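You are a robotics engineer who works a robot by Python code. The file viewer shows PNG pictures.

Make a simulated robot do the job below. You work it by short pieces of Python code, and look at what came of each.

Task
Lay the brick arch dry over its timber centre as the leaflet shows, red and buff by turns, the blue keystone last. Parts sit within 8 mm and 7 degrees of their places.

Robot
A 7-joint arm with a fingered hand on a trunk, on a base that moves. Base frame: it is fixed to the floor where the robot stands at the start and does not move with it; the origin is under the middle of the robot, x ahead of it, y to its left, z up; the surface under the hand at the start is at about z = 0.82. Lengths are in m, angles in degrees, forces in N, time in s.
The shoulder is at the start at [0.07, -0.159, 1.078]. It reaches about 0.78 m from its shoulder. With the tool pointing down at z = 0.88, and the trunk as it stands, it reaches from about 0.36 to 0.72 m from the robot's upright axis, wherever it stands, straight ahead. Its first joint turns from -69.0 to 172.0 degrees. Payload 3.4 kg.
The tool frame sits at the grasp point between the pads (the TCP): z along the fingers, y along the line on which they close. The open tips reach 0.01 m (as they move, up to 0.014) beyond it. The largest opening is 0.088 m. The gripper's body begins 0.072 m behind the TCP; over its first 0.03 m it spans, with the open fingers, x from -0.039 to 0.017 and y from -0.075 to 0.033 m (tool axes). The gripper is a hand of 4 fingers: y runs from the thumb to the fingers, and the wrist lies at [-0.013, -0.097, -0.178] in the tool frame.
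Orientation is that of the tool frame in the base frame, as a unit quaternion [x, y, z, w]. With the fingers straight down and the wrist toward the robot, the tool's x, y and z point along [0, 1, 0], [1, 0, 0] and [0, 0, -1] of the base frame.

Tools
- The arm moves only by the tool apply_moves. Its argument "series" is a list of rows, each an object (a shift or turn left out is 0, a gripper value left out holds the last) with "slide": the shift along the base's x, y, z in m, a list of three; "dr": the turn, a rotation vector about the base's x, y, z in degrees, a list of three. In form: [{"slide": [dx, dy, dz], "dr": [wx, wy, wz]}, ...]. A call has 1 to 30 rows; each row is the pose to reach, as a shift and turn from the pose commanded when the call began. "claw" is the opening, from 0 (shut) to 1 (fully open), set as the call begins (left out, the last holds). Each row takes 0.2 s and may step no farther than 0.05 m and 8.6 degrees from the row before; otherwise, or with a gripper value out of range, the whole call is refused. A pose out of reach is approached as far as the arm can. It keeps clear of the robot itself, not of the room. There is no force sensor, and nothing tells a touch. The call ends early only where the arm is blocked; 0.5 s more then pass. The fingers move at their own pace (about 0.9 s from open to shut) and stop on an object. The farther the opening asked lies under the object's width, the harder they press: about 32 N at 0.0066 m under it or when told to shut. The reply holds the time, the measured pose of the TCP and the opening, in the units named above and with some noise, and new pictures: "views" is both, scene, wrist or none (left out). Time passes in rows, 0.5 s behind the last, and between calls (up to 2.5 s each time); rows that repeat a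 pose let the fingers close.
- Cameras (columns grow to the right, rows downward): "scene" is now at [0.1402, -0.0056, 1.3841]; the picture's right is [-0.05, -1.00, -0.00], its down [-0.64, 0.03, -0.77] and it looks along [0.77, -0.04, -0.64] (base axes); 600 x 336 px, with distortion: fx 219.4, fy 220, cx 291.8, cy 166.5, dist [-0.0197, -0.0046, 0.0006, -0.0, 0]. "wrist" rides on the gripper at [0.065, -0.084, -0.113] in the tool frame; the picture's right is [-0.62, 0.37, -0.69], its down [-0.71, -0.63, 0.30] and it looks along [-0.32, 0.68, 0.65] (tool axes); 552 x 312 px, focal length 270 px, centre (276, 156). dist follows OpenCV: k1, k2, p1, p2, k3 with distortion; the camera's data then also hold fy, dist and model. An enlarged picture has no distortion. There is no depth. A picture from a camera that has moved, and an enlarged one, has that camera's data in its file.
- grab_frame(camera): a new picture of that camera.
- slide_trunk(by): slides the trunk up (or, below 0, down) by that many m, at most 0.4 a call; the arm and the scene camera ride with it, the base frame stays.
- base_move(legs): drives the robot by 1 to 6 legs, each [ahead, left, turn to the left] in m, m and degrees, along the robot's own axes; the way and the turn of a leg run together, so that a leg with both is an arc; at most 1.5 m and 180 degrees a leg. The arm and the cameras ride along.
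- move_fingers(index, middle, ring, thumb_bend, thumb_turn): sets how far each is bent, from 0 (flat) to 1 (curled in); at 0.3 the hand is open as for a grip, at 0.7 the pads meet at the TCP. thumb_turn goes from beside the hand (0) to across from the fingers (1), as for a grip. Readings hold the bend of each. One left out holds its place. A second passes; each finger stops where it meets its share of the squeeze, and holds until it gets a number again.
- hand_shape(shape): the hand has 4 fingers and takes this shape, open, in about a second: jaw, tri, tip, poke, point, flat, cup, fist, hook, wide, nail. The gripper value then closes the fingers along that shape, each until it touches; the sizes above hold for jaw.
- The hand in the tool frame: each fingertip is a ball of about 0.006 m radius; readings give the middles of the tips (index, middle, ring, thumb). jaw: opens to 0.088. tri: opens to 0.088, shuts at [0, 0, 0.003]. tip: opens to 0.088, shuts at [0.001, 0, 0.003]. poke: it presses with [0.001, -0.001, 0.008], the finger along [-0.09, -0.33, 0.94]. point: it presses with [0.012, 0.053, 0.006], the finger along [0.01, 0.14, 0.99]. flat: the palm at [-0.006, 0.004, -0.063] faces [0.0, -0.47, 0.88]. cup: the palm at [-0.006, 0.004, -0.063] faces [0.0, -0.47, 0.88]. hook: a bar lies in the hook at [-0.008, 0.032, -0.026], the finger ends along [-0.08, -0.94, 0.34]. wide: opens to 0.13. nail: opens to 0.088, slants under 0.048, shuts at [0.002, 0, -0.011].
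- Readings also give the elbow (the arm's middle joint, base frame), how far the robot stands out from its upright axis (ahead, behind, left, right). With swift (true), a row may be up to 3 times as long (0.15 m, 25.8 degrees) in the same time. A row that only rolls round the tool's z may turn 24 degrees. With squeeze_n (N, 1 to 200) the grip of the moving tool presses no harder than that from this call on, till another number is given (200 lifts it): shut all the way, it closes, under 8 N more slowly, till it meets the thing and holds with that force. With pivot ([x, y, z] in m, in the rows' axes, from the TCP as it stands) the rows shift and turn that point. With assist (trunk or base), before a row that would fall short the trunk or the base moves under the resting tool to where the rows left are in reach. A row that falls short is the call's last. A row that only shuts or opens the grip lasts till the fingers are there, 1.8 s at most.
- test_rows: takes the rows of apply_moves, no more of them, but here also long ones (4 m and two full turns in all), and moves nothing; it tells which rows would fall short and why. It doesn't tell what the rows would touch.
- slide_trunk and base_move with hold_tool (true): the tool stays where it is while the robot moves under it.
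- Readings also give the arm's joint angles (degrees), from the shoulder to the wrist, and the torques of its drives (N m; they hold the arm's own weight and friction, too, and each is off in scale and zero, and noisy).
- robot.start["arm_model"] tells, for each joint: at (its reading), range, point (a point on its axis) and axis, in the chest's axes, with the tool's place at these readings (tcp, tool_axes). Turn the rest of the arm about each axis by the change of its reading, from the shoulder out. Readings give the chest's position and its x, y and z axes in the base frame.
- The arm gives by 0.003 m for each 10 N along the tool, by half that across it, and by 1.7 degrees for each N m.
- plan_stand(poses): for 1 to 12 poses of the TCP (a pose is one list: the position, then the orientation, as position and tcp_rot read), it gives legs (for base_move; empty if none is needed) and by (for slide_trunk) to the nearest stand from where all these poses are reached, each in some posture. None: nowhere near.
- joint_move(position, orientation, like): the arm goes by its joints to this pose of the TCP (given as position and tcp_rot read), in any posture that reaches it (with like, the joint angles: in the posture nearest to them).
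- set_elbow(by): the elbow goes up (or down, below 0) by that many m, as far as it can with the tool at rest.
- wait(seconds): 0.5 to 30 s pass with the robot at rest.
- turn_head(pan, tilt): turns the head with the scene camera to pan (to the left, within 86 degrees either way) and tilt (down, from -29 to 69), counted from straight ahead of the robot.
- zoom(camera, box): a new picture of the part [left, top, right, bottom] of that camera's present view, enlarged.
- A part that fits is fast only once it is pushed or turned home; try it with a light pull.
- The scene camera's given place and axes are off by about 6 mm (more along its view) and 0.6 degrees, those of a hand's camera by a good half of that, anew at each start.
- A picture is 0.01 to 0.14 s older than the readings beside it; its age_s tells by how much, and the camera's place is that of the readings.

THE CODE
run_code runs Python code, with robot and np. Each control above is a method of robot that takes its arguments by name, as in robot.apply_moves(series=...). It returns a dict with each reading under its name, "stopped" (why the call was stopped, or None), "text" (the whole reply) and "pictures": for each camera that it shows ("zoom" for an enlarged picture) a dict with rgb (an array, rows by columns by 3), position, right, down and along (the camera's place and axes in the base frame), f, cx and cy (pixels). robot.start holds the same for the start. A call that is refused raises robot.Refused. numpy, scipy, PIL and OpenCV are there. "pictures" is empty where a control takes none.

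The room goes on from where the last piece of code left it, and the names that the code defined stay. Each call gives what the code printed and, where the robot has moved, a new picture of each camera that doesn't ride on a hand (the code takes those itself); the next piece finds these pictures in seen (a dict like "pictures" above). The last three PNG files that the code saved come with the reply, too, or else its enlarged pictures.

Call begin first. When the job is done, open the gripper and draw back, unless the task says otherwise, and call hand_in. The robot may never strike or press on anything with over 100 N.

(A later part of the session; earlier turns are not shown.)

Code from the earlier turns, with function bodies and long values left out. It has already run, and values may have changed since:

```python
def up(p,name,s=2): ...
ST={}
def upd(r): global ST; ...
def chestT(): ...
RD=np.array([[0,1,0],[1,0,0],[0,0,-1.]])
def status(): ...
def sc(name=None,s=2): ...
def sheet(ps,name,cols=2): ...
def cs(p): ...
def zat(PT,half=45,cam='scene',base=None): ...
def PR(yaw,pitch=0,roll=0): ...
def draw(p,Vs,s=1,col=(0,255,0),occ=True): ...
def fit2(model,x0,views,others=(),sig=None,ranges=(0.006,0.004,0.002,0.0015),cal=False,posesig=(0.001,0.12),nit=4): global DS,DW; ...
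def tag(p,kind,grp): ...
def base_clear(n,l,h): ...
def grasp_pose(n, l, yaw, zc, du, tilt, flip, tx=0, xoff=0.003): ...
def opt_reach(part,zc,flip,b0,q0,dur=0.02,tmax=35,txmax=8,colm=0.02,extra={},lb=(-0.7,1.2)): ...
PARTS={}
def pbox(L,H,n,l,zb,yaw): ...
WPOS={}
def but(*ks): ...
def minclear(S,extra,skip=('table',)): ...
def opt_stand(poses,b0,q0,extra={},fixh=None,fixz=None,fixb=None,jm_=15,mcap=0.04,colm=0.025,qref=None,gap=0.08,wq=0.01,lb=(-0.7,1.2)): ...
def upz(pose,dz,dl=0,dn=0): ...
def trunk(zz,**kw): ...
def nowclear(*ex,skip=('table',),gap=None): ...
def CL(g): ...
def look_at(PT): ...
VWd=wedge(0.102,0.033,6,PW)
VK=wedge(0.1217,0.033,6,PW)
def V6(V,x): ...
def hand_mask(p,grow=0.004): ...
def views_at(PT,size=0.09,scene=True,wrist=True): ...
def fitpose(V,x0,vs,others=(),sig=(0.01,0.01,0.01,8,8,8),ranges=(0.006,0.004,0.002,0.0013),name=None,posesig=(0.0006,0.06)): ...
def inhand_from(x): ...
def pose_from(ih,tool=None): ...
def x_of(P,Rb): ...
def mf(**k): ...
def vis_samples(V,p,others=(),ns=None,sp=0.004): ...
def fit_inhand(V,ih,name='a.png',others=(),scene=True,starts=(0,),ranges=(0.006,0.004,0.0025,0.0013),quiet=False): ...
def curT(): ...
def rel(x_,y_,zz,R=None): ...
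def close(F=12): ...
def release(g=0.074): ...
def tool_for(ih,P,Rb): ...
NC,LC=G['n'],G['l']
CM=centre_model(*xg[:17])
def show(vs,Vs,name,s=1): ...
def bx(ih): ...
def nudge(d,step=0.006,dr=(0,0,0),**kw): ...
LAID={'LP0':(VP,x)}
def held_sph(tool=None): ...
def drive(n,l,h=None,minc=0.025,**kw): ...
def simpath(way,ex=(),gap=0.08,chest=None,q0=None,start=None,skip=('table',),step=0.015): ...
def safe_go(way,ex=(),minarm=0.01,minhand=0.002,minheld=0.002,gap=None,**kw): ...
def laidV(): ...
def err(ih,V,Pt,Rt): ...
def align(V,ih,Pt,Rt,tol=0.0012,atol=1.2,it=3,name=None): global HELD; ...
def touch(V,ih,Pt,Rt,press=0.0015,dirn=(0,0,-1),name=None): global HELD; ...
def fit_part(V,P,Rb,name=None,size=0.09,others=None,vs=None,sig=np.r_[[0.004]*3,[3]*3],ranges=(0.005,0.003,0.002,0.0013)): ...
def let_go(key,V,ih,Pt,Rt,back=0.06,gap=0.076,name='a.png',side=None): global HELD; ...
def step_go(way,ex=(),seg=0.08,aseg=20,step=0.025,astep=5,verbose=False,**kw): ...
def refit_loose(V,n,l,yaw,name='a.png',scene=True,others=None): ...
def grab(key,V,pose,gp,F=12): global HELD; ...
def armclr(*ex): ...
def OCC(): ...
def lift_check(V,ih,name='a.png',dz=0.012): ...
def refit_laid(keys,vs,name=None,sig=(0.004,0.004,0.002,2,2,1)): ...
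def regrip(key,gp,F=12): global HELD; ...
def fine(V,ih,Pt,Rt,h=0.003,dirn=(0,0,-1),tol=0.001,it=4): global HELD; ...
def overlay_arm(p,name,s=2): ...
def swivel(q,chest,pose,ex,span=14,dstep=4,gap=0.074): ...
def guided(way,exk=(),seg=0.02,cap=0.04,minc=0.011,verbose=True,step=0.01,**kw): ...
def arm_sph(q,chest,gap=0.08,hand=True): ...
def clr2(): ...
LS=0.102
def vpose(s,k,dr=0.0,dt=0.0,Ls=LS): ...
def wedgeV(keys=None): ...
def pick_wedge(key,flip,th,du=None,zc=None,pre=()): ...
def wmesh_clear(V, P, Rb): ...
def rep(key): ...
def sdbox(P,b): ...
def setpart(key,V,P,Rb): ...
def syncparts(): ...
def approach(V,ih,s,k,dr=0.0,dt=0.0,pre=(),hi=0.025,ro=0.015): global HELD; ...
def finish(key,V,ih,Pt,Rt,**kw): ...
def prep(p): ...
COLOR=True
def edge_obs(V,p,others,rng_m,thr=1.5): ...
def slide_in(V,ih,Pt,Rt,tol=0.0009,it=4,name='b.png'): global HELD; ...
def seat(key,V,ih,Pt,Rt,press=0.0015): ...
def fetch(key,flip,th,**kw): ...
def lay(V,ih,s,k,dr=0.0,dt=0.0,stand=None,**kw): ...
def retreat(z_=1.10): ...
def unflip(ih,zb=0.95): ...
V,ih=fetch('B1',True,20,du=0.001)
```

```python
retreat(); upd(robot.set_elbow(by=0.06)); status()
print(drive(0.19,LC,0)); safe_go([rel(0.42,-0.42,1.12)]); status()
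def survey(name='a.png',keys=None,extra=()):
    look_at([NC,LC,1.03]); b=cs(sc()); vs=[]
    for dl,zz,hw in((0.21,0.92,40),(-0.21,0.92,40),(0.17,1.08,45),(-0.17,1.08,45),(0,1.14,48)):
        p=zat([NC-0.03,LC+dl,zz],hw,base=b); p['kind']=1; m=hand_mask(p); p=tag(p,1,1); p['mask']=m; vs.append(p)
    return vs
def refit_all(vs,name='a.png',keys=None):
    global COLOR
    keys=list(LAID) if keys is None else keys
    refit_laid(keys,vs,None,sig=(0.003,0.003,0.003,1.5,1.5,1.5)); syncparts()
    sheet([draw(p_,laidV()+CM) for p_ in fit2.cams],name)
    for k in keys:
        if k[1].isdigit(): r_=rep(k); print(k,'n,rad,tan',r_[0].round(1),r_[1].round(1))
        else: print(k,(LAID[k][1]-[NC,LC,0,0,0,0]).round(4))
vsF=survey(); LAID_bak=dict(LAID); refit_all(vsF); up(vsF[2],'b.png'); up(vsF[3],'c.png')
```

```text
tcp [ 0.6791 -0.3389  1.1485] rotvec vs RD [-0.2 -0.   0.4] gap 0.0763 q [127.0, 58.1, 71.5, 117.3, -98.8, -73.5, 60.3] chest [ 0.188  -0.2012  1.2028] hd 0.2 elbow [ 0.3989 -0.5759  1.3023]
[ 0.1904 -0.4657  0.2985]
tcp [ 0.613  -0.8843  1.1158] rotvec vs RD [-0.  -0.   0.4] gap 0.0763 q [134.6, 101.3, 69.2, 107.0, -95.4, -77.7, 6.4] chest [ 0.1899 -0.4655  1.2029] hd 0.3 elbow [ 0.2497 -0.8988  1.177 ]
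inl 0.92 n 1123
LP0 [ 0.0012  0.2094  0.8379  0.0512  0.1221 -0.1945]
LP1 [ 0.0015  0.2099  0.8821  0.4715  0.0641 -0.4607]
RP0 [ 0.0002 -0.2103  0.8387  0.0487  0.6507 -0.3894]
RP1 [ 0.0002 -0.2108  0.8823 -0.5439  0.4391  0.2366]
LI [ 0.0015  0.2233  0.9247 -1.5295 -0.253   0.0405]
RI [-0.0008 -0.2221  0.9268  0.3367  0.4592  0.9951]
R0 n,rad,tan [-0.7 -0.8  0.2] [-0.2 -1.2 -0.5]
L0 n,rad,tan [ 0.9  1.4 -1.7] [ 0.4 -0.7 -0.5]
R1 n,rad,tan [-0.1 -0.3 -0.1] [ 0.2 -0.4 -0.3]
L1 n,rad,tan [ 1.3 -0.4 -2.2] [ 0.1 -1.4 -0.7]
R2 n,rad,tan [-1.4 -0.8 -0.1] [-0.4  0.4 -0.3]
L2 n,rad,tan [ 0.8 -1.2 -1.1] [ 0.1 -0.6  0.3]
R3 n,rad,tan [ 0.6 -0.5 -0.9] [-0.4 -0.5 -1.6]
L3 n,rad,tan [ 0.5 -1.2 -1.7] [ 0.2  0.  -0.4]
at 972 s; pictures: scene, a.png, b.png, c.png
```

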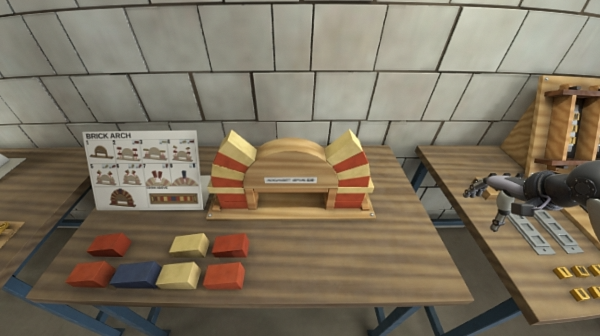

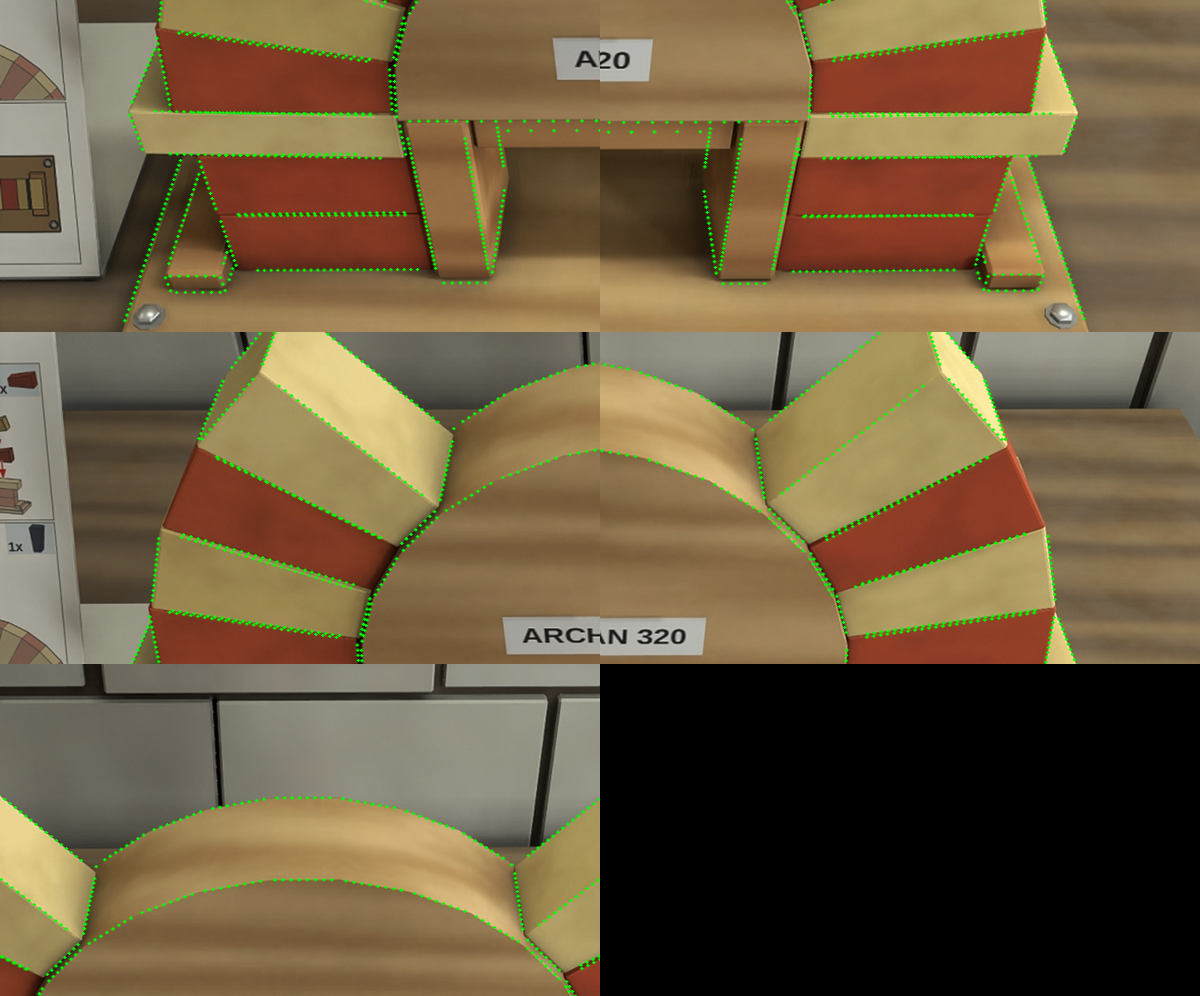

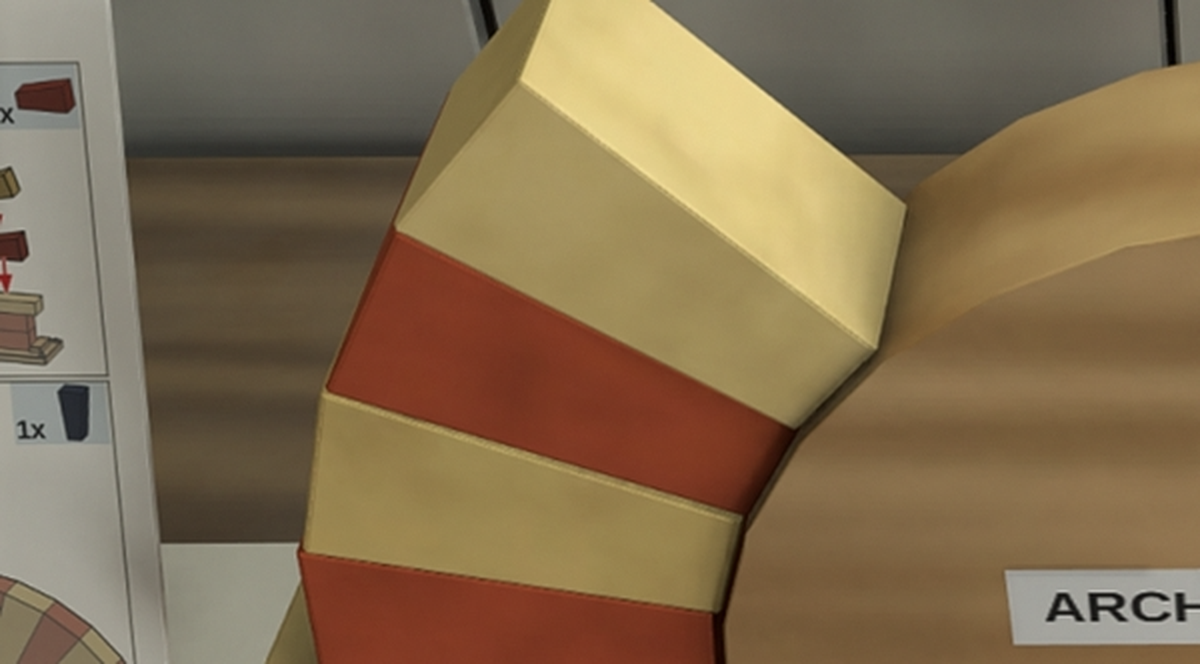

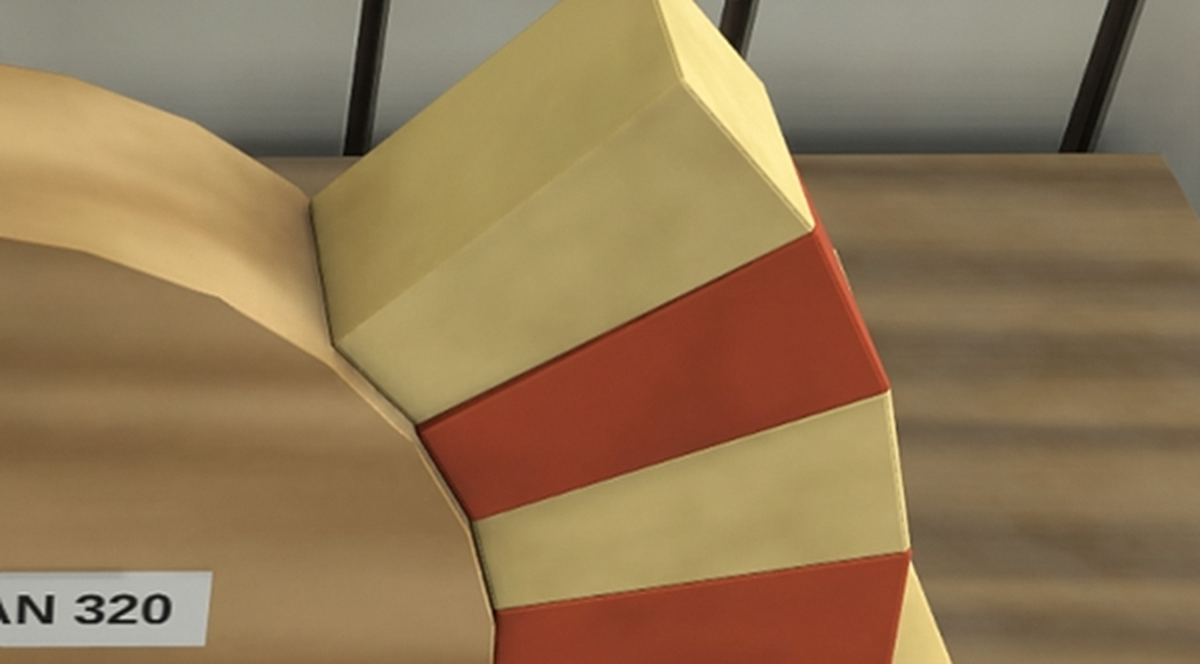

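```python
import inspect
status()
print(list(LAID.keys())); print(WPOS)
```

```text
tcp [ 0.6131 -0.8842  1.1159] rotvec vs RD [-0.  -0.1  0.4] gap 0.0763 q [134.6, 101.3, 69.2, 107.0, -95.4, -77.6, 6.4] chest [ 0.1891 -0.4643  1.2033] hd 0.3 elbow [ 0.2497 -0.8988  1.177 ]
['LP0', 'LP1', 'RP0', 'RP1', 'LI', 'RI', 'R0', 'L0', 'R1', 'L1', 'R2', 'L2', 'R3', 'L3']
{'B0': (0.6828730667644934, 0.13274342935962158, 0), 'B1': (0.6828730667644934, -0.0021220279458795954, 0), 'B2': (0.6828730667644934, -0.13698748525138077, 0), 'B3': (0.6828730667644934, -0.27185294255688197, 0), 'B4': (0.6828730667644934, -0.4067183998623831, 0), 'B5': (0.6828730667644934, -0.5415838571678843, 0), 'B6': (0.6828730667644934, -0.6764493144733855, 0), 'B7': (np.float64(0.6788836136340067), np.float64(-0.8144378677143688), np.float64(0.20363659102173415)), 'F0': (0.5879775232031261, 0.13274342935962158, 0), 'F1': (0.5879775232031261, -0.012130979806752542, 0), 'F2': (0.5879775232031261, -0.13698748525138077, 0), 'F3': (0.5879775232031261, -0.27185294255688197, 0), 'F4': (0.5879775232031261, -0.4067183998623831, 0), 'F5': (0.5879775232031261, -0.5415838571678843, 0), 'F6': (0.5879775232031261, -0.6764493144733855, 0)}
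at 972 s; pictures: none, as the robot has not moved
```

```python
import re
names=[n for n,v in globals().items() if inspect.isfunction(v)]
print(VWd.round(4)); print(VK.round(4))
print(safe_go([rel(0.49,-0.15,1.12)])); status()
```

```text
[[-0.051  -0.028   0.    ]
 [ 0.051  -0.028   0.    ]
 [ 0.0453 -0.028   0.054 ]
 [-0.0544 -0.028   0.0328]
 [-0.051   0.028   0.    ]
 [ 0.051   0.028   0.    ]
 [ 0.0453  0.028   0.054 ]
 [-0.0544  0.028   0.0328]]
[[-0.0608 -0.028   0.    ]
 [ 0.0608 -0.028   0.    ]
 [ 0.0547 -0.028   0.0581]
 [-0.0643 -0.028   0.0328]
 [-0.0608  0.028   0.    ]
 [ 0.0608  0.028   0.    ]
 [ 0.0547  0.028   0.0581]
 [-0.0643  0.028   0.0328]]
{'e': 0.0, 'jm': 22, 'arm': (0.1718, 'R3', 23, [0.68, -0.612, 1.12]), 'hand': (0.0991, 'R2', 21, [0.68, -0.612, 1.12]), 'held': (1,), 'q': [127.0, 60.0, 66.0, 120.0, -102.0, -69.0, 62.0]}
tcp [ 0.6816 -0.6109  1.1222] rotvec vs RD [0.4 0.  0.4] gap 0.0763 q [127.4, 60.0, 66.9, 119.3, -101.3, -70.0, 61.4] chest [ 0.1901 -0.4642  1.2005] hd 0.3 elbow [ 0.3986 -0.8494  1.2897]
at 974 s; pictures: scene
```

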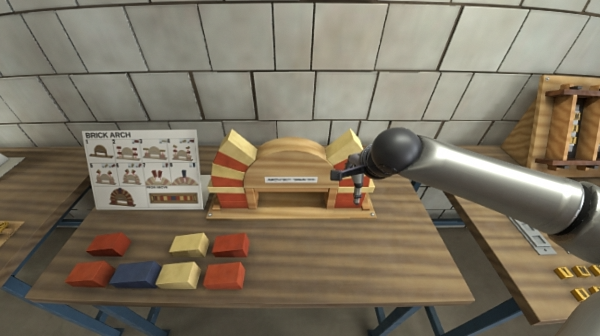

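```python
V,ih=fetch('B3',False,25); status()
```

```text
hover (0.1039, 'F3', 23, [0.683, -0.299, 0.905]) (0.0309, 'F3', 24, [0.683, -0.299, 0.905]) [94.8, 58.9, 58.7, 104.4, -125.0, -23.6, 78.3]
refit d [ 0.     -0.0001 -0.0006 -0.1042] inl 0.93 n 183
at grip (0.0461, 'F3', 23, [0.683, -0.273, 0.851]) (0.0154, 'F3', 25, [0.683, -0.273, 0.851]) [-0.001   0.0024  0.0001]
closed 0.0519 [[0.005, 0.0329, 0.0044], [-0.0097, 0.0325, 0.0047], [-0.0225, 0.0326, 0.001], [-0.0005, -0.031, 0.0035]]
in-hand change (u,v,z mm; deg) [-0.6  0.8 -2.5] [ 0.1  1.1 -0.1] inl 0.98 n 126
lifted [ 0.6819 -0.2716  0.8299 -0.3654 -1.0369  0.0089] 0.0509
in-hand change (u,v,z mm; deg) [-0.4 -0.2 -0.7] [-0.1  0.7 -0.8] inl 1.00 n 137
tcp [ 0.6793 -0.263   1.0028] rotvec vs RD [ 8.7  0.  -0.2] gap 0.0509 q [108.5, 52.0, 64.3, 113.5, -118.0, -53.2, 77.0] chest [ 0.1502 -0.1689  1.1971] hd 0.4 elbow [ 0.4088 -0.5311  1.2449]
at 987 s; pictures: scene, c.png, a.png
```

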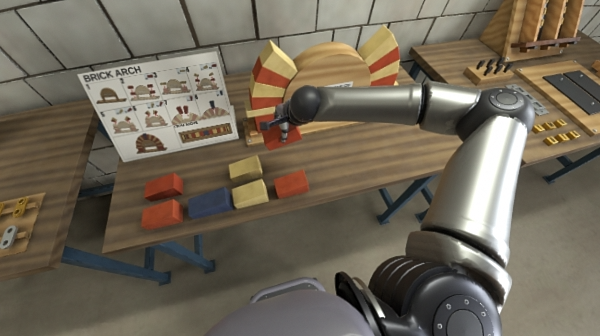

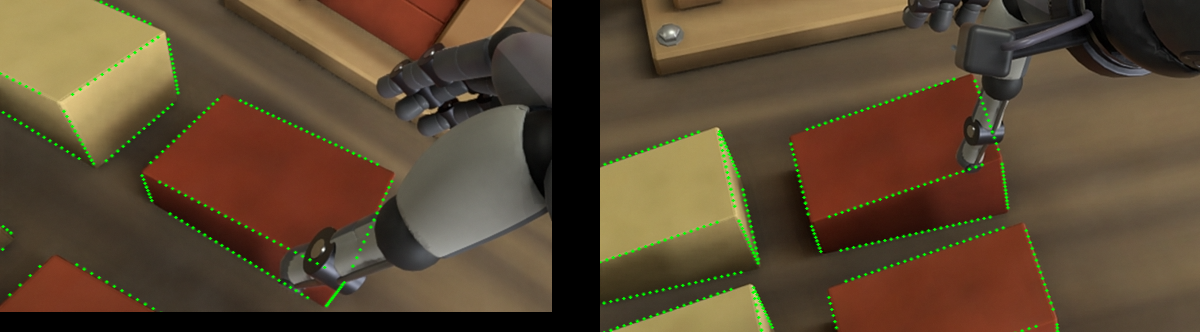

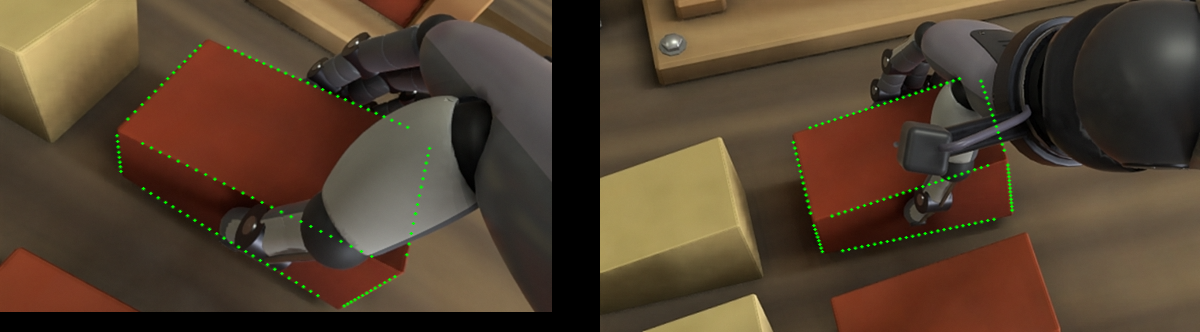

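```python
s,k=-1,4; Pt,Rt=vpose(s,k); drive(0.19,Pt[1]+0.09,0)
ih,Pt,Rt=approach(V,ih,s,k,-0.0010,-0.0007); print(err(ih,V,Pt,Rt)); status()
ih=fit_inhand(V,ih,'a.png',others=OCC()); HELD=(V,ih)
```

```text
approach {'e': 0.0001, 'jm': 27, 'arm': (0.1179, 'centre', 24, [0.861, -0.572, 1.163]), 'hand': (0.0422, 'R3', 20, [0.861, -0.572, 1.163]), 'held': (0.017, 'centre', 6, [0.861, -0.572, 1.163]), 'q': [114.0, 4.0, 69.0, 47.0, -100.0, -77.0, 34.0]}
in-hand change (u,v,z mm; deg) [-0.4 -0.3  2.5] [-0.6  3.4  0.7] inl 0.87 n 119
(array([-0.001 ,  0.0107,  0.0306]), array([ 3.2064,  0.6458, -0.0496]))
tcp [ 0.8601 -0.5724  1.1648] rotvec vs RD [-24.9   0.1   0.6] gap 0.0489 q [114.1, 4.7, 68.6, 47.7, -100.7, -77.4, 34.1] chest [ 0.1917 -0.523   1.1986] hd 0.4 elbow [ 0.5184 -0.6751  1.304 ]
in-hand change (u,v,z mm; deg) [0.1 0.  0.3] [-0.1  0.1  0.4] inl 0.85 n 118
at 994 s; pictures: scene, a.png
```

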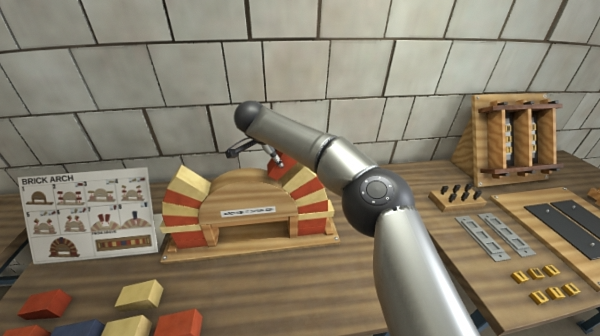

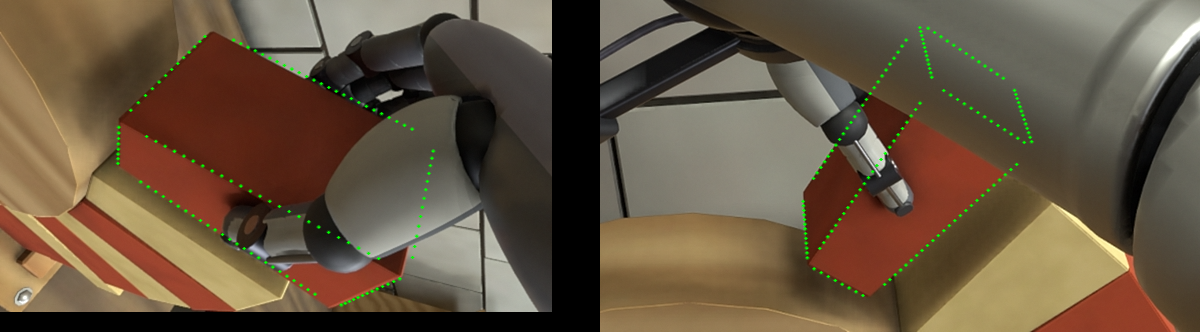

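```python
ih,e=seat('R4',V,ih,Pt,Rt); status()
```

```text
align [-0.8  2.9 -2. ] [-1.  -1.  -0.5] inl 0.89 n 106
 align [ 1.2 -1.3 -0.6] [0.5 0.8 0.5] inl 0.87 n 116
 touch [ 0.7 -0.6 -0.1] [0.3 1.7 0.9] dtq [-1.6  1.7 -0.6  0.2  0.1 -0.3 -0. ] inl 0.87 n 111
 slide [ 1.4 -2.4 -0.5] [0.3 2.  0.7] inl 0.85 n 115
 slide [ 0.6 -1.  -0.7] [-0.2  1.5  0.6] inl 0.97 n 102
 slide [-0.2  0.6 -1.6] [0.3 1.8 0.7] inl 1.00 n 97
 local (u,v,w) [-0.2  0.6 -1.6]
tcp [ 0.8619 -0.5819  1.1331] rotvec vs RD [-27.6   0.3   1. ] gap 0.0509 q [112.6, 6.1, 65.0, 51.4, -101.9, -75.1, 36.3] chest [ 0.1899 -0.5229  1.1982] hd 0.4 elbow [ 0.525 -0.682  1.295]
at 1000 s; pictures: scene, b.png
```

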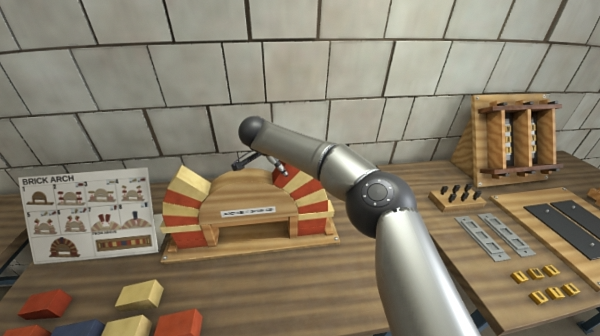

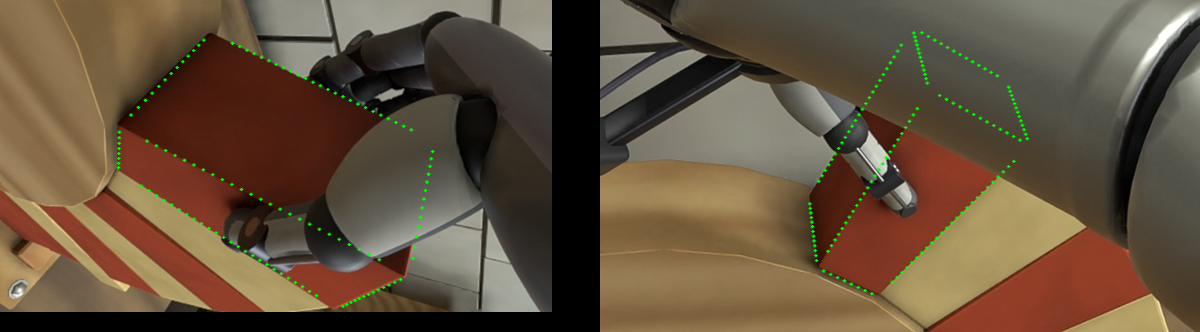

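```python
finish('R4',V,ih,Pt,Rt); status()
```

```text
R4 laid: err mm [-1.4 -1.7  0.3] deg [ 0.8  1.  -0. ] inl 0.95 n 129
R4 n,radial,tangential mm [-1.4  0.2 -1.8] deg [ 0.8  1.  -0. ]
tcp [ 0.8611 -0.5562  1.1873] rotvec vs RD [-27.5   0.3   1.3] gap 0.0763 q [114.8, -2.7, 66.5, 36.9, -97.4, -78.8, 27.9] chest [ 0.1905 -0.5227  1.1982] hd 0.4 elbow [ 0.5163 -0.6413  1.3042]
at 1003 s; pictures: scene, a.png
```

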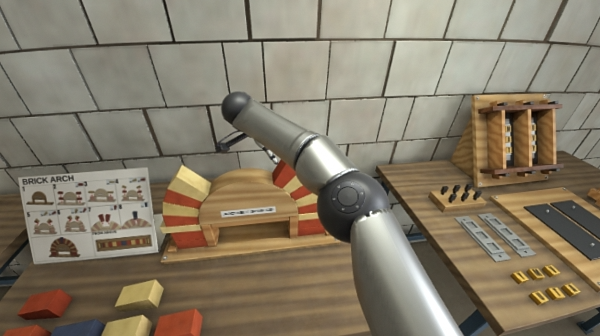

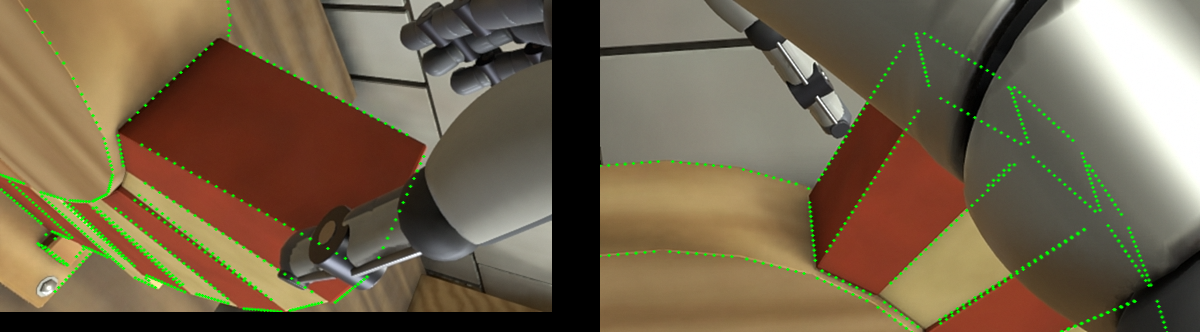

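```python
retreat(); V,ih=fetch('F3',True,25,du=0.003); status()
```

```text
go: off by 0.2062 m 27.4 deg time: 1004.3
position: [0.9615, -0.3426, 1.2271]
tcp_rot: [0.597, 0.766, -0.148, 0.184]
finger_gap: 0.0763
shape: jaw
bend: [0.35, 0.36, 0.35, 0.36, 0.98]
fingertips: [[0.0047, 0.0439, 0.0045], [-0.0091, 0.0441, 0.0044], [-0.0239, 0.0444, 0.0005], [-0.0003, -0.0445, 0.0024]]
joint angles: [113.4, -13.9, 70.6, 12.9, -97.5, -81.3, 14.4]
joint torques: [13.48, 1.59, 0.84, -2.82, -0.24, 0.53, 0.11]
el
Traceback (most recent call last):
  File "code138", line 1, in <module>
    retreat(); V,ih=fetch('F3',True,25,du=0.003); status()
    ~~~~~~~^^
  File "code128", line 4, in retreat
    safe_go([(p1,R),([0.74,p1[1],p1[2]+0.005],R),([0.68,p1[1]*0.5+0.5*(chestT()[0][1]-0.15),max(z_,min(p1[2],1.15))],RD)],step=0.035,minarm=0.015,minhand=0.008)
    ~~~~~~~^^^^^^^^^^^^^^^^^^^^^^^^^^^^^^^^^^^^^^^^^^^^^^^^^^^^^^^^^^^^^^^^^^^^^^^^^^^^^^^^^^^^^^^^^^^^^^^^^^^^^^^^^^^^^^^^^^^^^^^^^^^^^^^^^^^^^^^^^^^^^^^^^^^^^
  File "code67", line 8, in safe_go
    if not ok: raise RuntimeError('move fell short')
               ^^^^^^^^^^^^^^^^^^^^^^^^^^^^^^^^^^^^^
RuntimeError: move fell short
at 1004 s; pictures: scene
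```

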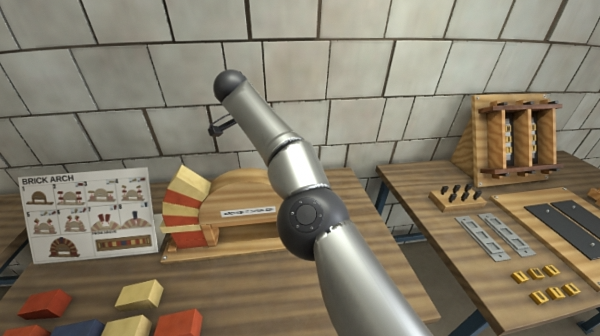

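```python
status(); print(ST['text'] if 'text' in ST else '')
p,R=curT()
print(safe_go([([0.80,p[1],p[2]-0.005],R),([0.74,p[1]-0.02,p[2]-0.015],R),([0.68,-0.62,1.15],RD)],step=0.03,minarm=0.015,minhand=0.008)); status()
```

```text
tcp [ 0.8612 -0.5477  1.2264] rotvec vs RD [-27.3   0.    1.2] gap 0.0763 q [113.4, -13.9, 70.6, 12.9, -97.5, -81.3, 14.4] chest [ 0.1898 -0.5231  1.1975] hd 0.4 elbow [ 0.5082 -0.5865  1.2951]
time: 1004.3
position: [0.9615, -0.3426, 1.2271]
tcp_rot: [0.597, 0.766, -0.148, 0.184]
finger_gap: 0.0763
shape: jaw
bend: [0.35, 0.36, 0.35, 0.36, 0.98]
fingertips: [[0.0047, 0.0439, 0.0045], [-0.0091, 0.0441, 0.0044], [-0.0239, 0.0444, 0.0005], [-0.0003, -0.0445, 0.0024]]
joint angles: [113.4, -13.9, 70.6, 12.9, -97.5, -81.3, 14.4]
joint torques: [13.48, 1.59, 0.84, -2.82, -0.24, 0.53, 0.11]
elbow: [0.6258, -0.4589, 1.2951]
out of reach, approached as far as the arm can: row 2 (row 2: the arm is stretched; short by 0.005 m and 0.0 degrees)
joints allow a turn about the tool's z of: [0.0, -10.0]
trunk travel left (down, up): [-0.82, 0.02]
robot x, y, heading: [0.301, -0.4694, 13.0]
stands out: [0.734, 0.259, 0.258, 0.253]
chest position: [0.3013, -0.4678, 1.1975]
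chest axes: [[0.9735, 0.2287, -0.001], [-0.2287, 0.9735, 0.0002], [0.001, 0.0, 1.0]]
head pan, tilt: [-7.8, 34.9]
{'e': 0.0002, 'jm': 18, 'arm': (0.1224, 'R4', 23, [0.824, -0.548, 1.223]), 'hand': (0.0343, 'R4', 20, [0.776, -0.556, 1.217]), 'held': (1,), 'q': [127.0, 51.0, 73.0, 116.0, -98.0, -75.0, 67.0]}
tcp [ 0.6811 -0.6204  1.1481] rotvec vs RD [0.1 0.1 0.1] gap 0.0763 q [126.2, 50.9, 73.2, 115.9, -98.3, -74.9, 66.5] chest [ 0.1908 -0.524   1.1978] hd 0.4 elbow [ 0.4271 -0.8816  1.3098]
at 1008 s; pictures: scene
```

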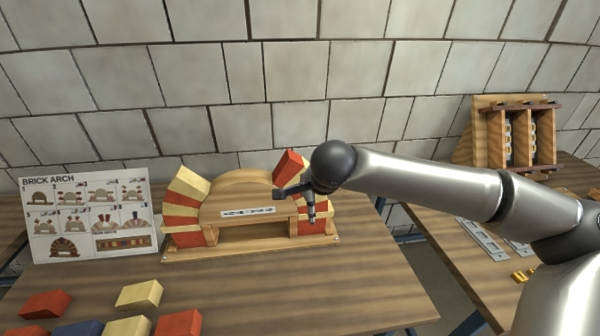

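```python
print(PARTS['table'] if 'table' in PARTS else PARTS.keys())
def ih_nom(flip,th,du,zc,key='B3'):
    g=grasp_pose(0,0,0,zc,du,th,flip,0,0.004); R=g[1]; return (R.T@(np.zeros(3)-g[0]),R.T@PR(0))
q0=np.array([114,5,68,48,-100,-77,34.])
for nm,s,k,flip,th,Ls in [('L4',1,4,True,25,LS),('R5',-1,5,False,30,LS),('L5',1,5,True,30,LS),('R6',-1,6,False,38,LS),('L6',1,6,True,38,LS),('K',-1,7,False,45,0.1217)]:
    ihn=ih_nom(flip,th,0.005,0.027); Pt,Rt=vpose(s,k,Ls=Ls); t=tool_for(ihn,Pt,Rt); w=t[0]+t[1]@[-0.013,-0.097,-0.178]
    print(nm,'tcp',t[0].round(3),'wrist',w.round(3))
c,cR=chestT(); print(robot.start['arm_model'])
```

```text
dict_keys(['B0', 'B2', 'F0', 'F1', 'F2', 'F3', 'LP0', 'LP1', 'RP0', 'RP1', 'LI', 'RI', 'R0', 'L0', 'R1', 'L1', 'R2', 'L2', 'R3', 'L3', 'R4'])
L4 tcp [ 0.863 -0.336  1.141] wrist [ 0.766 -0.418  1.299]
R5 tcp [ 0.863 -0.545  1.159] wrist [ 0.765 -0.467  1.32 ]
L5 tcp [ 0.863 -0.377  1.163] wrist [ 0.766 -0.477  1.311]
R6 tcp [ 0.862 -0.501  1.172] wrist [ 0.765 -0.412  1.327]
L6 tcp [ 0.863 -0.421  1.176] wrist [ 0.766 -0.532  1.317]
K tcp [ 0.862 -0.456  1.185] wrist [ 0.765 -0.354  1.332]
{'at': [159.1, -2.0, 17.66, 48.07, -14.31, -75.53, 14.9], 'range': [[-66.0, 170.0], [-23.0, 147.0], [-147.0, 147.0], [2.0, 144.0], [-164.0, 164.0], [-115.0, 115.0], [-172.0, 172.0]], 'point': [[0.0694, -0.0914, 0.0004], [0.0694, -0.1581, 0.0004], [0.0993, -0.1551, 0.0788], [0.1944, -0.1395, 0.2516], [0.269, -0.1212, 0.3122], [0.4473, -0.0717, 0.3845], [0.4805, -0.0717, 0.3406]], 'axis': [[0.0, -1.0, 0.0007], [0.9344, -0.0002, -0.3563], [0.3561, 0.0356, 0.9338], [-0.2953, 0.9523, 0.0763], [0.8975, 0.2491, 0.3639], [0.2052, -0.9663, 0.1554], [0.6022, -0.0005, -0.7984]], 'slides': [False, False, False, False, False, False, False], 'tcp': [0.5443, -0.0592, 0.2067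], 'tool_axes': [[0.0001, 1.0, -0.0006], [1.0, -0.0001, 0.0004], [0.0004, -0.0006, -1.0]]}
at 1008 s; pictures: none, as the robot has not moved
```

```python
print(safe_go([([0.68,-0.66,1.10],RD)],step=0.03))
V,ih=fetch('F3',True,25,du=0.003); status()
```

```text
{'e': 0.0, 'jm': 23, 'arm': (0.1702, 'R3', 23, [0.681, -0.628, 1.138]), 'hand': (0.098, 'R4', 21, [0.681, -0.628, 1.138]), 'held': (1,), 'q': [123.0, 59.0, 69.0, 121.0, -106.0, -70.0, 65.0]}
hover (0.1087, 'centre', 20, [0.588, -0.305, 0.916]) (0.0945, 'F2', 20, [0.588, -0.305, 0.902]) [77.2, 32.1, 85.9, 72.7, -56.1, -92.2, -150.3]
refit d [ 0.0001  0.0009 -0.0005  0.1161] inl 0.97 n 207
at grip (0.1077, 'centre', 20, [0.589, -0.298, 0.894]) (0.0628, 'F2', 20, [0.588, -0.279, 0.848]) [-0.0003 -0.0038 -0.0002]
closed 0.0505 [[0.0047, 0.0312, 0.0027], [-0.0089, 0.0318, 0.0021], [-0.023, 0.0312, 0.0003], [0.0005, -0.0332, 0.0033]]
in-hand change (u,v,z mm; deg) [ 2.5 -0.1 -1.7] [-0.  -2.9 -2.2] inl 0.91 n 148
lifted [ 0.5882 -0.2748  0.831  -2.1116  2.972  -0.0252] 0.0506
turned {'e': 0.0002, 'jm': 19, 'arm': (0.1017, 'centre', 20, [0.593, -0.284, 0.928]), 'hand': (0.0657, 'F2', 20, [0.589, -0.283, 0.873]), 'held': (0.0282, 'F2', 11, [0.589, -0.283, 0.873]), 'q': [92.0, 39.0, 81.0, 107.0, -135.0, -90.0, 60.0]}
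in-hand change (u,v,z mm; deg) [-0.5  0.1 -0.9] [-0.4 -3.2  1.6] inl 0.96 n 134
tcp [ 0.6775 -0.373   0.998 ] rotvec vs RD [-28.1  -0.1   2.5] gap 0.0501 q [94.1, 39.0, 80.9, 107.5, -133.3, -90.8, 59.1] chest [ 0.1398 -0.2541  1.1841] hd 0.5 elbow [ 0.4466 -0.5643  1.1979]
at 1033 s; pictures: scene, c.png, a.png
```

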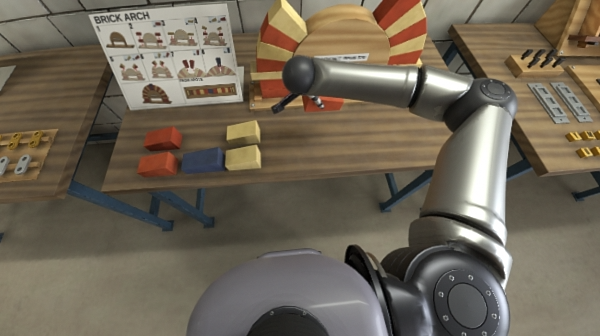

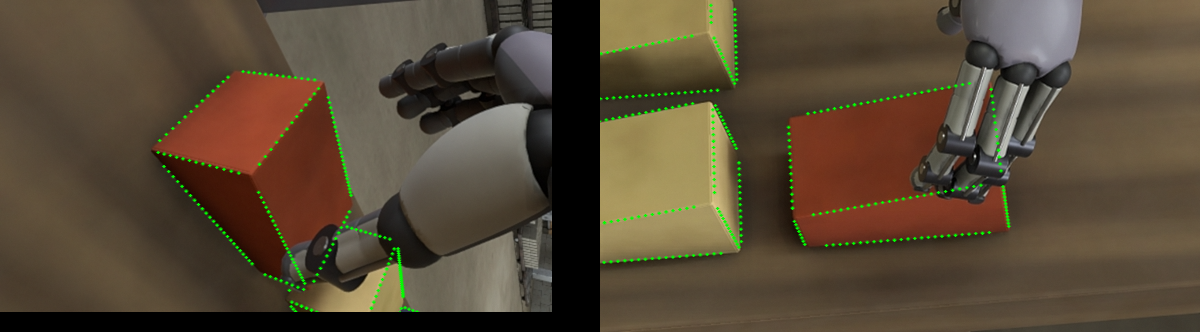

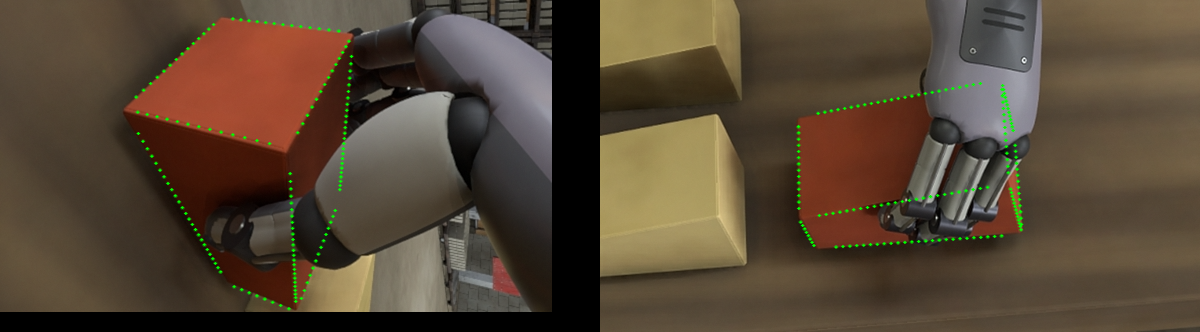

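```python
def carry_to(V,ih,s,k,n_=0.24,dl=0.09):
    Pt,Rt=vpose(s,k); c=chestT()[0]; p,R=curT()
    safe_go([tool_for(ih,[c[0]+0.485,c[1]-0.11,1.08],Rt)],step=0.03,astep=6,minarm=0.015,minhand=0.01,minheld=0.01)
    trunk(1.21)
    if c[0]>n_+0.005: drive(n_,c[1],0)
    drive(n_,Pt[1]+dl,0)
def retreat(z_=1.12):
    p,R=curT(); c=chestT()[0]
    safe_go([(p+[-0.03,0,0.012],R),([0.76,p[1],p[2]+0.012],R),([c[0]+0.48,p[1]*0.3+0.7*(c[1]-0.15),z_],RD)],step=0.03,minarm=0.015,minhand=0.008)
s,k=1,4; carry_to(V,ih,s,k); status()
ih,Pt,Rt=approach(V,ih,s,k,-0.0010,-0.0014); print(err(ih,V,Pt,Rt)); status()
ih=fit_inhand(V,ih,'a.png',others=OCC()); HELD=(V,ih)
```

```text
tcp [ 0.7266 -0.3559  1.1388] rotvec vs RD [17.  -0.1  1. ] gap 0.0509 q [98.6, 67.6, 99.4, 120.3, -100.3, -69.2, 61.2] chest [ 0.2405 -0.2317  1.2086] hd 0.5 elbow [ 0.4448 -0.637   1.2336]
approach {'e': 0.0, 'jm': 26, 'arm': (0.1134, 'L3', 24, [0.863, -0.344, 1.167]), 'hand': (0.0425, 'L3', 12, [0.863, -0.344, 1.167]), 'held': (0.0169, 'centre', 6, [0.863, -0.344, 1.167]), 'q': [99.0, 44.0, 99.0, 81.0, -97.0, -68.0, 44.0]}
in-hand change (u,v,z mm; deg) [0.4 0.9 1.3] [-0.1  1.9 -0.5] inl 0.85 n 170
(array([-0.0002, -0.0072,  0.0274]), array([-1.8041,  0.2313, -0.3789]))
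tcp [ 0.8638 -0.3422  1.1658] rotvec vs RD [17.   0.   1.1] gap 0.0508 q [101.2, 43.9, 96.8, 80.9, -95.9, -66.8, 44.3] chest [ 0.2417 -0.231   1.2059] hd 0.5 elbow [ 0.5284 -0.5606  1.2505]
in-hand change (u,v,z mm; deg) [0.1 0.1 0.1] [-0. -0.  0.] inl 0.83 n 175
at 1042 s; pictures: scene, a.png
```

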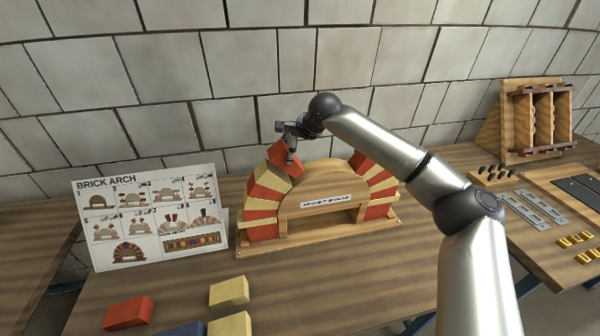

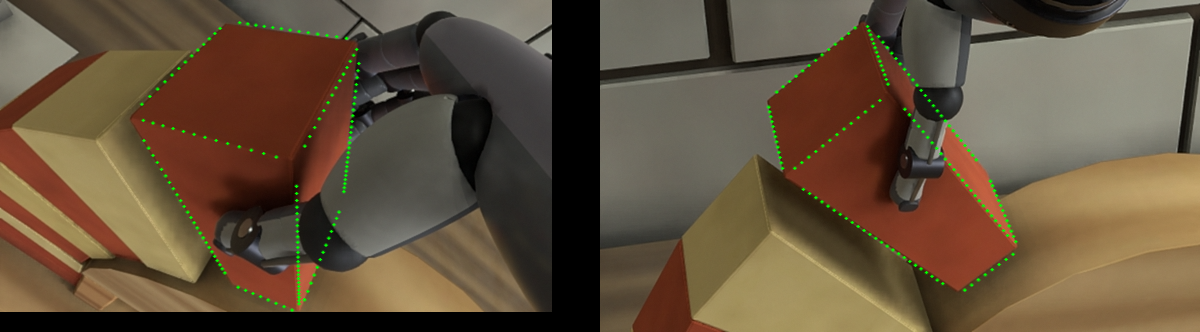

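```python
ih,e=seat('L4',V,ih,Pt,Rt)
assert np.abs(Rt.T@e).max()<0.003
finish('L4',V,ih,Pt,Rt); status()
```

```text
align [ 2.9 -1.1 -1.3] [-0.5 -0.1  0.3] inl 0.92 n 173
 align [-2.   0.6  1.2] [ 0.1 -0.1 -0.1] inl 0.89 n 169
 touch [-0.5 -1.5 -0.9] [ 1.2 -0.1 -0.6] dtq [-0.6 -1.3 -0.  -0.5 -0.1  0.2 -0.1] inl 0.86 n 155
 local (u,v,w) [-0.5  0.5  0.5]
L4 laid: err mm [ 0.1  0.6 -0.5] deg [-0.1 -0.1 -0.3] inl 0.94 n 251
L4 n,radial,tangential mm [ 0.1 -1.2 -2.1] deg [-0.1 -0.1 -0.3]
tcp [ 0.8643 -0.353   1.196 ] rotvec vs RD [19.2 -0.3  1.1] gap 0.0769 q [102.0, 44.2, 100.6, 77.9, -93.4, -69.5, 41.2] chest [ 0.2417 -0.2319  1.2059] hd 0.5 elbow [ 0.5287 -0.5625  1.2572]
at 1048 s; pictures: scene, b.png, a.png
```

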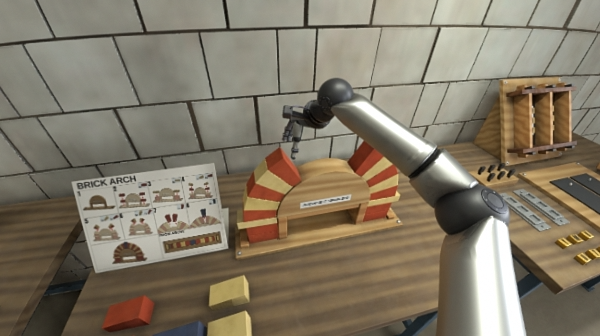

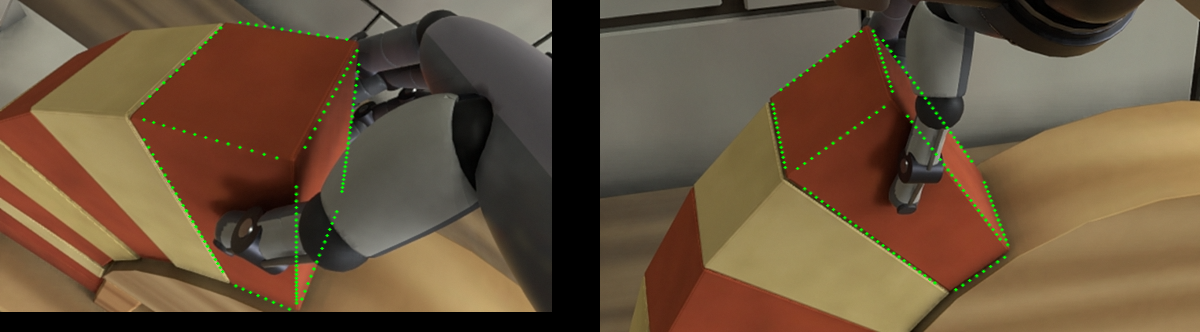

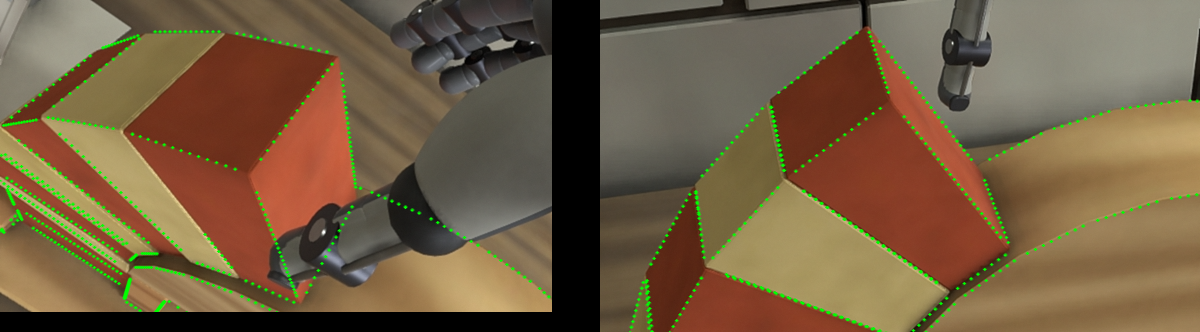

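```python
retreat(); status(); drive(0.19,chestT()[0][1],0)
V,ih=fetch('B2',False,32); status()
```

```text
tcp [ 0.7217 -0.3736  1.1206] rotvec vs RD [0.  0.  0.2] gap 0.0769 q [102.1, 63.3, 94.7, 122.6, -109.0, -81.4, 60.5] chest [ 0.2405 -0.2312  1.2093] hd 0.5 elbow [ 0.4618 -0.6262  1.2439]
hover (0.1018, 'F2', 23, [0.683, -0.173, 0.904]) (0.0295, 'F2', 24, [0.683, -0.173, 0.904]) [73.2, 63.6, 82.9, 101.9, -113.6, -23.1, 60.1]
refit d [-0.0013 -0.0003 -0.0003 -0.2491] inl 0.94 n 216
at grip (0.043, 'F2', 23, [0.682, -0.142, 0.853]) (0.0137, 'F2', 25, [0.682, -0.142, 0.853]) [ 0.0005  0.001  -0.0003]
closed 0.0503 [[0.0055, 0.0313, 0.0033], [-0.0084, 0.031, 0.0038], [-0.0227, 0.032, 0.0007], [0.0001, -0.0331, 0.0028]]
in-hand change (u,v,z mm; deg) [-0.1  0.4 -0.3] [-0.2  0.   0.2] inl 0.98 n 126
lifted [ 0.6816 -0.136   0.832  -0.0784  0.0393 -0.2528] 0.0503
in-hand change (u,v,z mm; deg) [-0.9 -0.1  0. ] [-0.2 -0.  -1. ] inl 1.00 n 134
tcp [ 0.6801 -0.1302  1.0002] rotvec vs RD [10.  -0.2 -0.5] gap 0.0502 q [86.5, 53.8, 89.6, 113.2, -123.9, -63.2, 71.3] chest [ 0.1514 -0.041   1.1986] hd -0.0 elbow [ 0.4069 -0.4064  1.1877]
at 1067 s; pictures: scene, c.png, a.png
```

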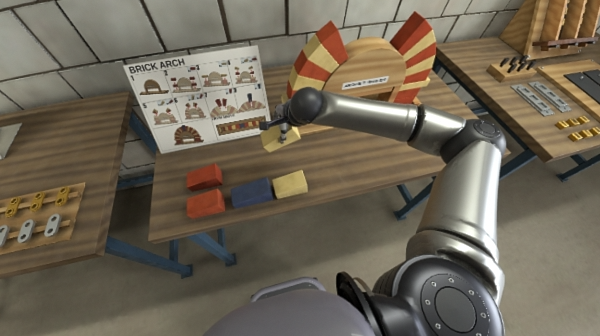

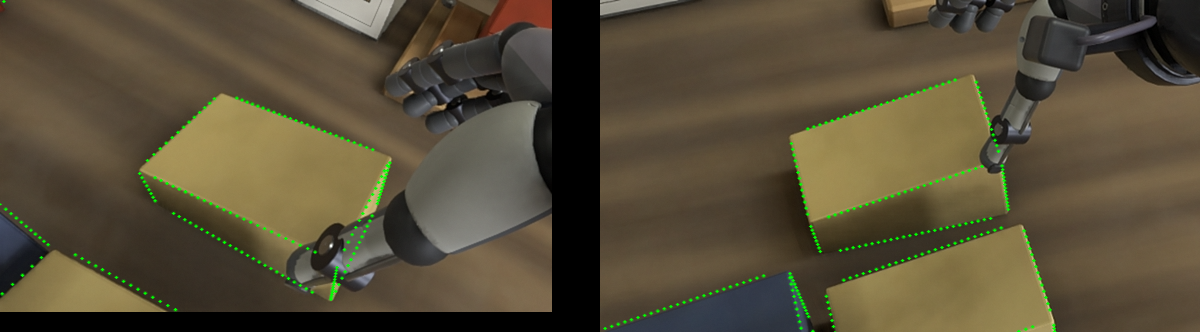

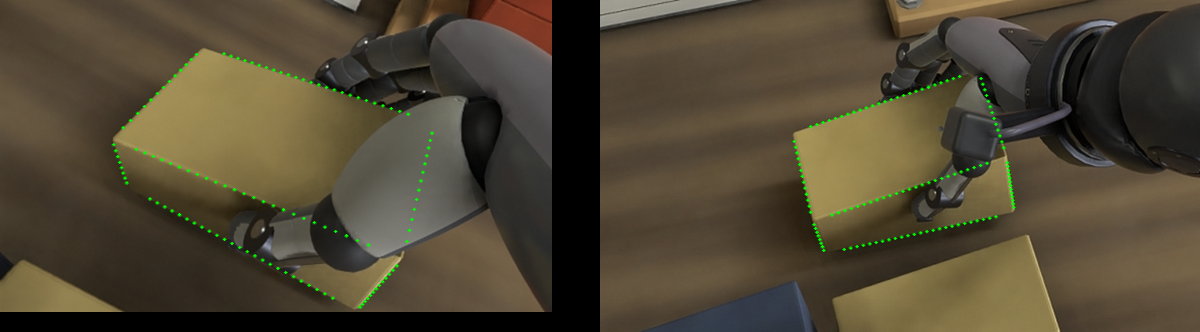

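```python
s,k=-1,5; carry_to(V,ih,s,k,dl=0.17); status()
ih,Pt,Rt=approach(V,ih,s,k,-0.0010,-0.0012,hi=0.02,ro=0.018); print(err(ih,V,Pt,Rt)); status()
ih=fit_inhand(V,ih,'a.png',others=OCC()); HELD=(V,ih)
```

```text
tcp [ 0.7265 -0.4874  1.1093] rotvec vs RD [-27.8   0.4   1.2] gap 0.0501 q [108.1, 34.4, 83.3, 114.5, -117.5, -101.7, 64.6] chest [ 0.2395 -0.4065  1.2064] hd -0.0 elbow [ 0.5439 -0.6999  1.2822]
approach {'e': 0.0, 'jm': 12, 'arm': (0.0921, 'L4', 24, [0.863, -0.537, 1.185]), 'hand': (0.0341, 'R4', 20, [0.863, -0.537, 1.185]), 'held': (0.0193, 'centre', 6, [0.863, -0.537, 1.185]), 'q': [111.0, 27.0, 85.0, 75.0, -117.0, -89.0, 35.0]}
in-hand change (u,v,z mm; deg) [-0.2 -0.6  0.5] [-0.2  4.5  0. ] inl 0.87 n 122
(array([-0.0019,  0.0091,  0.0269]), array([ 4.3409, -0.0885,  0.0764]))
tcp [ 0.8614 -0.5366  1.1857] rotvec vs RD [-28.2  -0.    1.1] gap 0.0501 q [113.3, 26.7, 80.8, 76.0, -114.6, -87.6, 36.3] chest [ 0.2404 -0.4069  1.2063] hd -0.0 elbow [ 0.5524 -0.6644  1.3043]
in-hand change (u,v,z mm; deg) [ 0. -0. -0.] [-0.   0.2  0.1] inl 0.89 n 122
at 1077 s; pictures: scene, a.png
```

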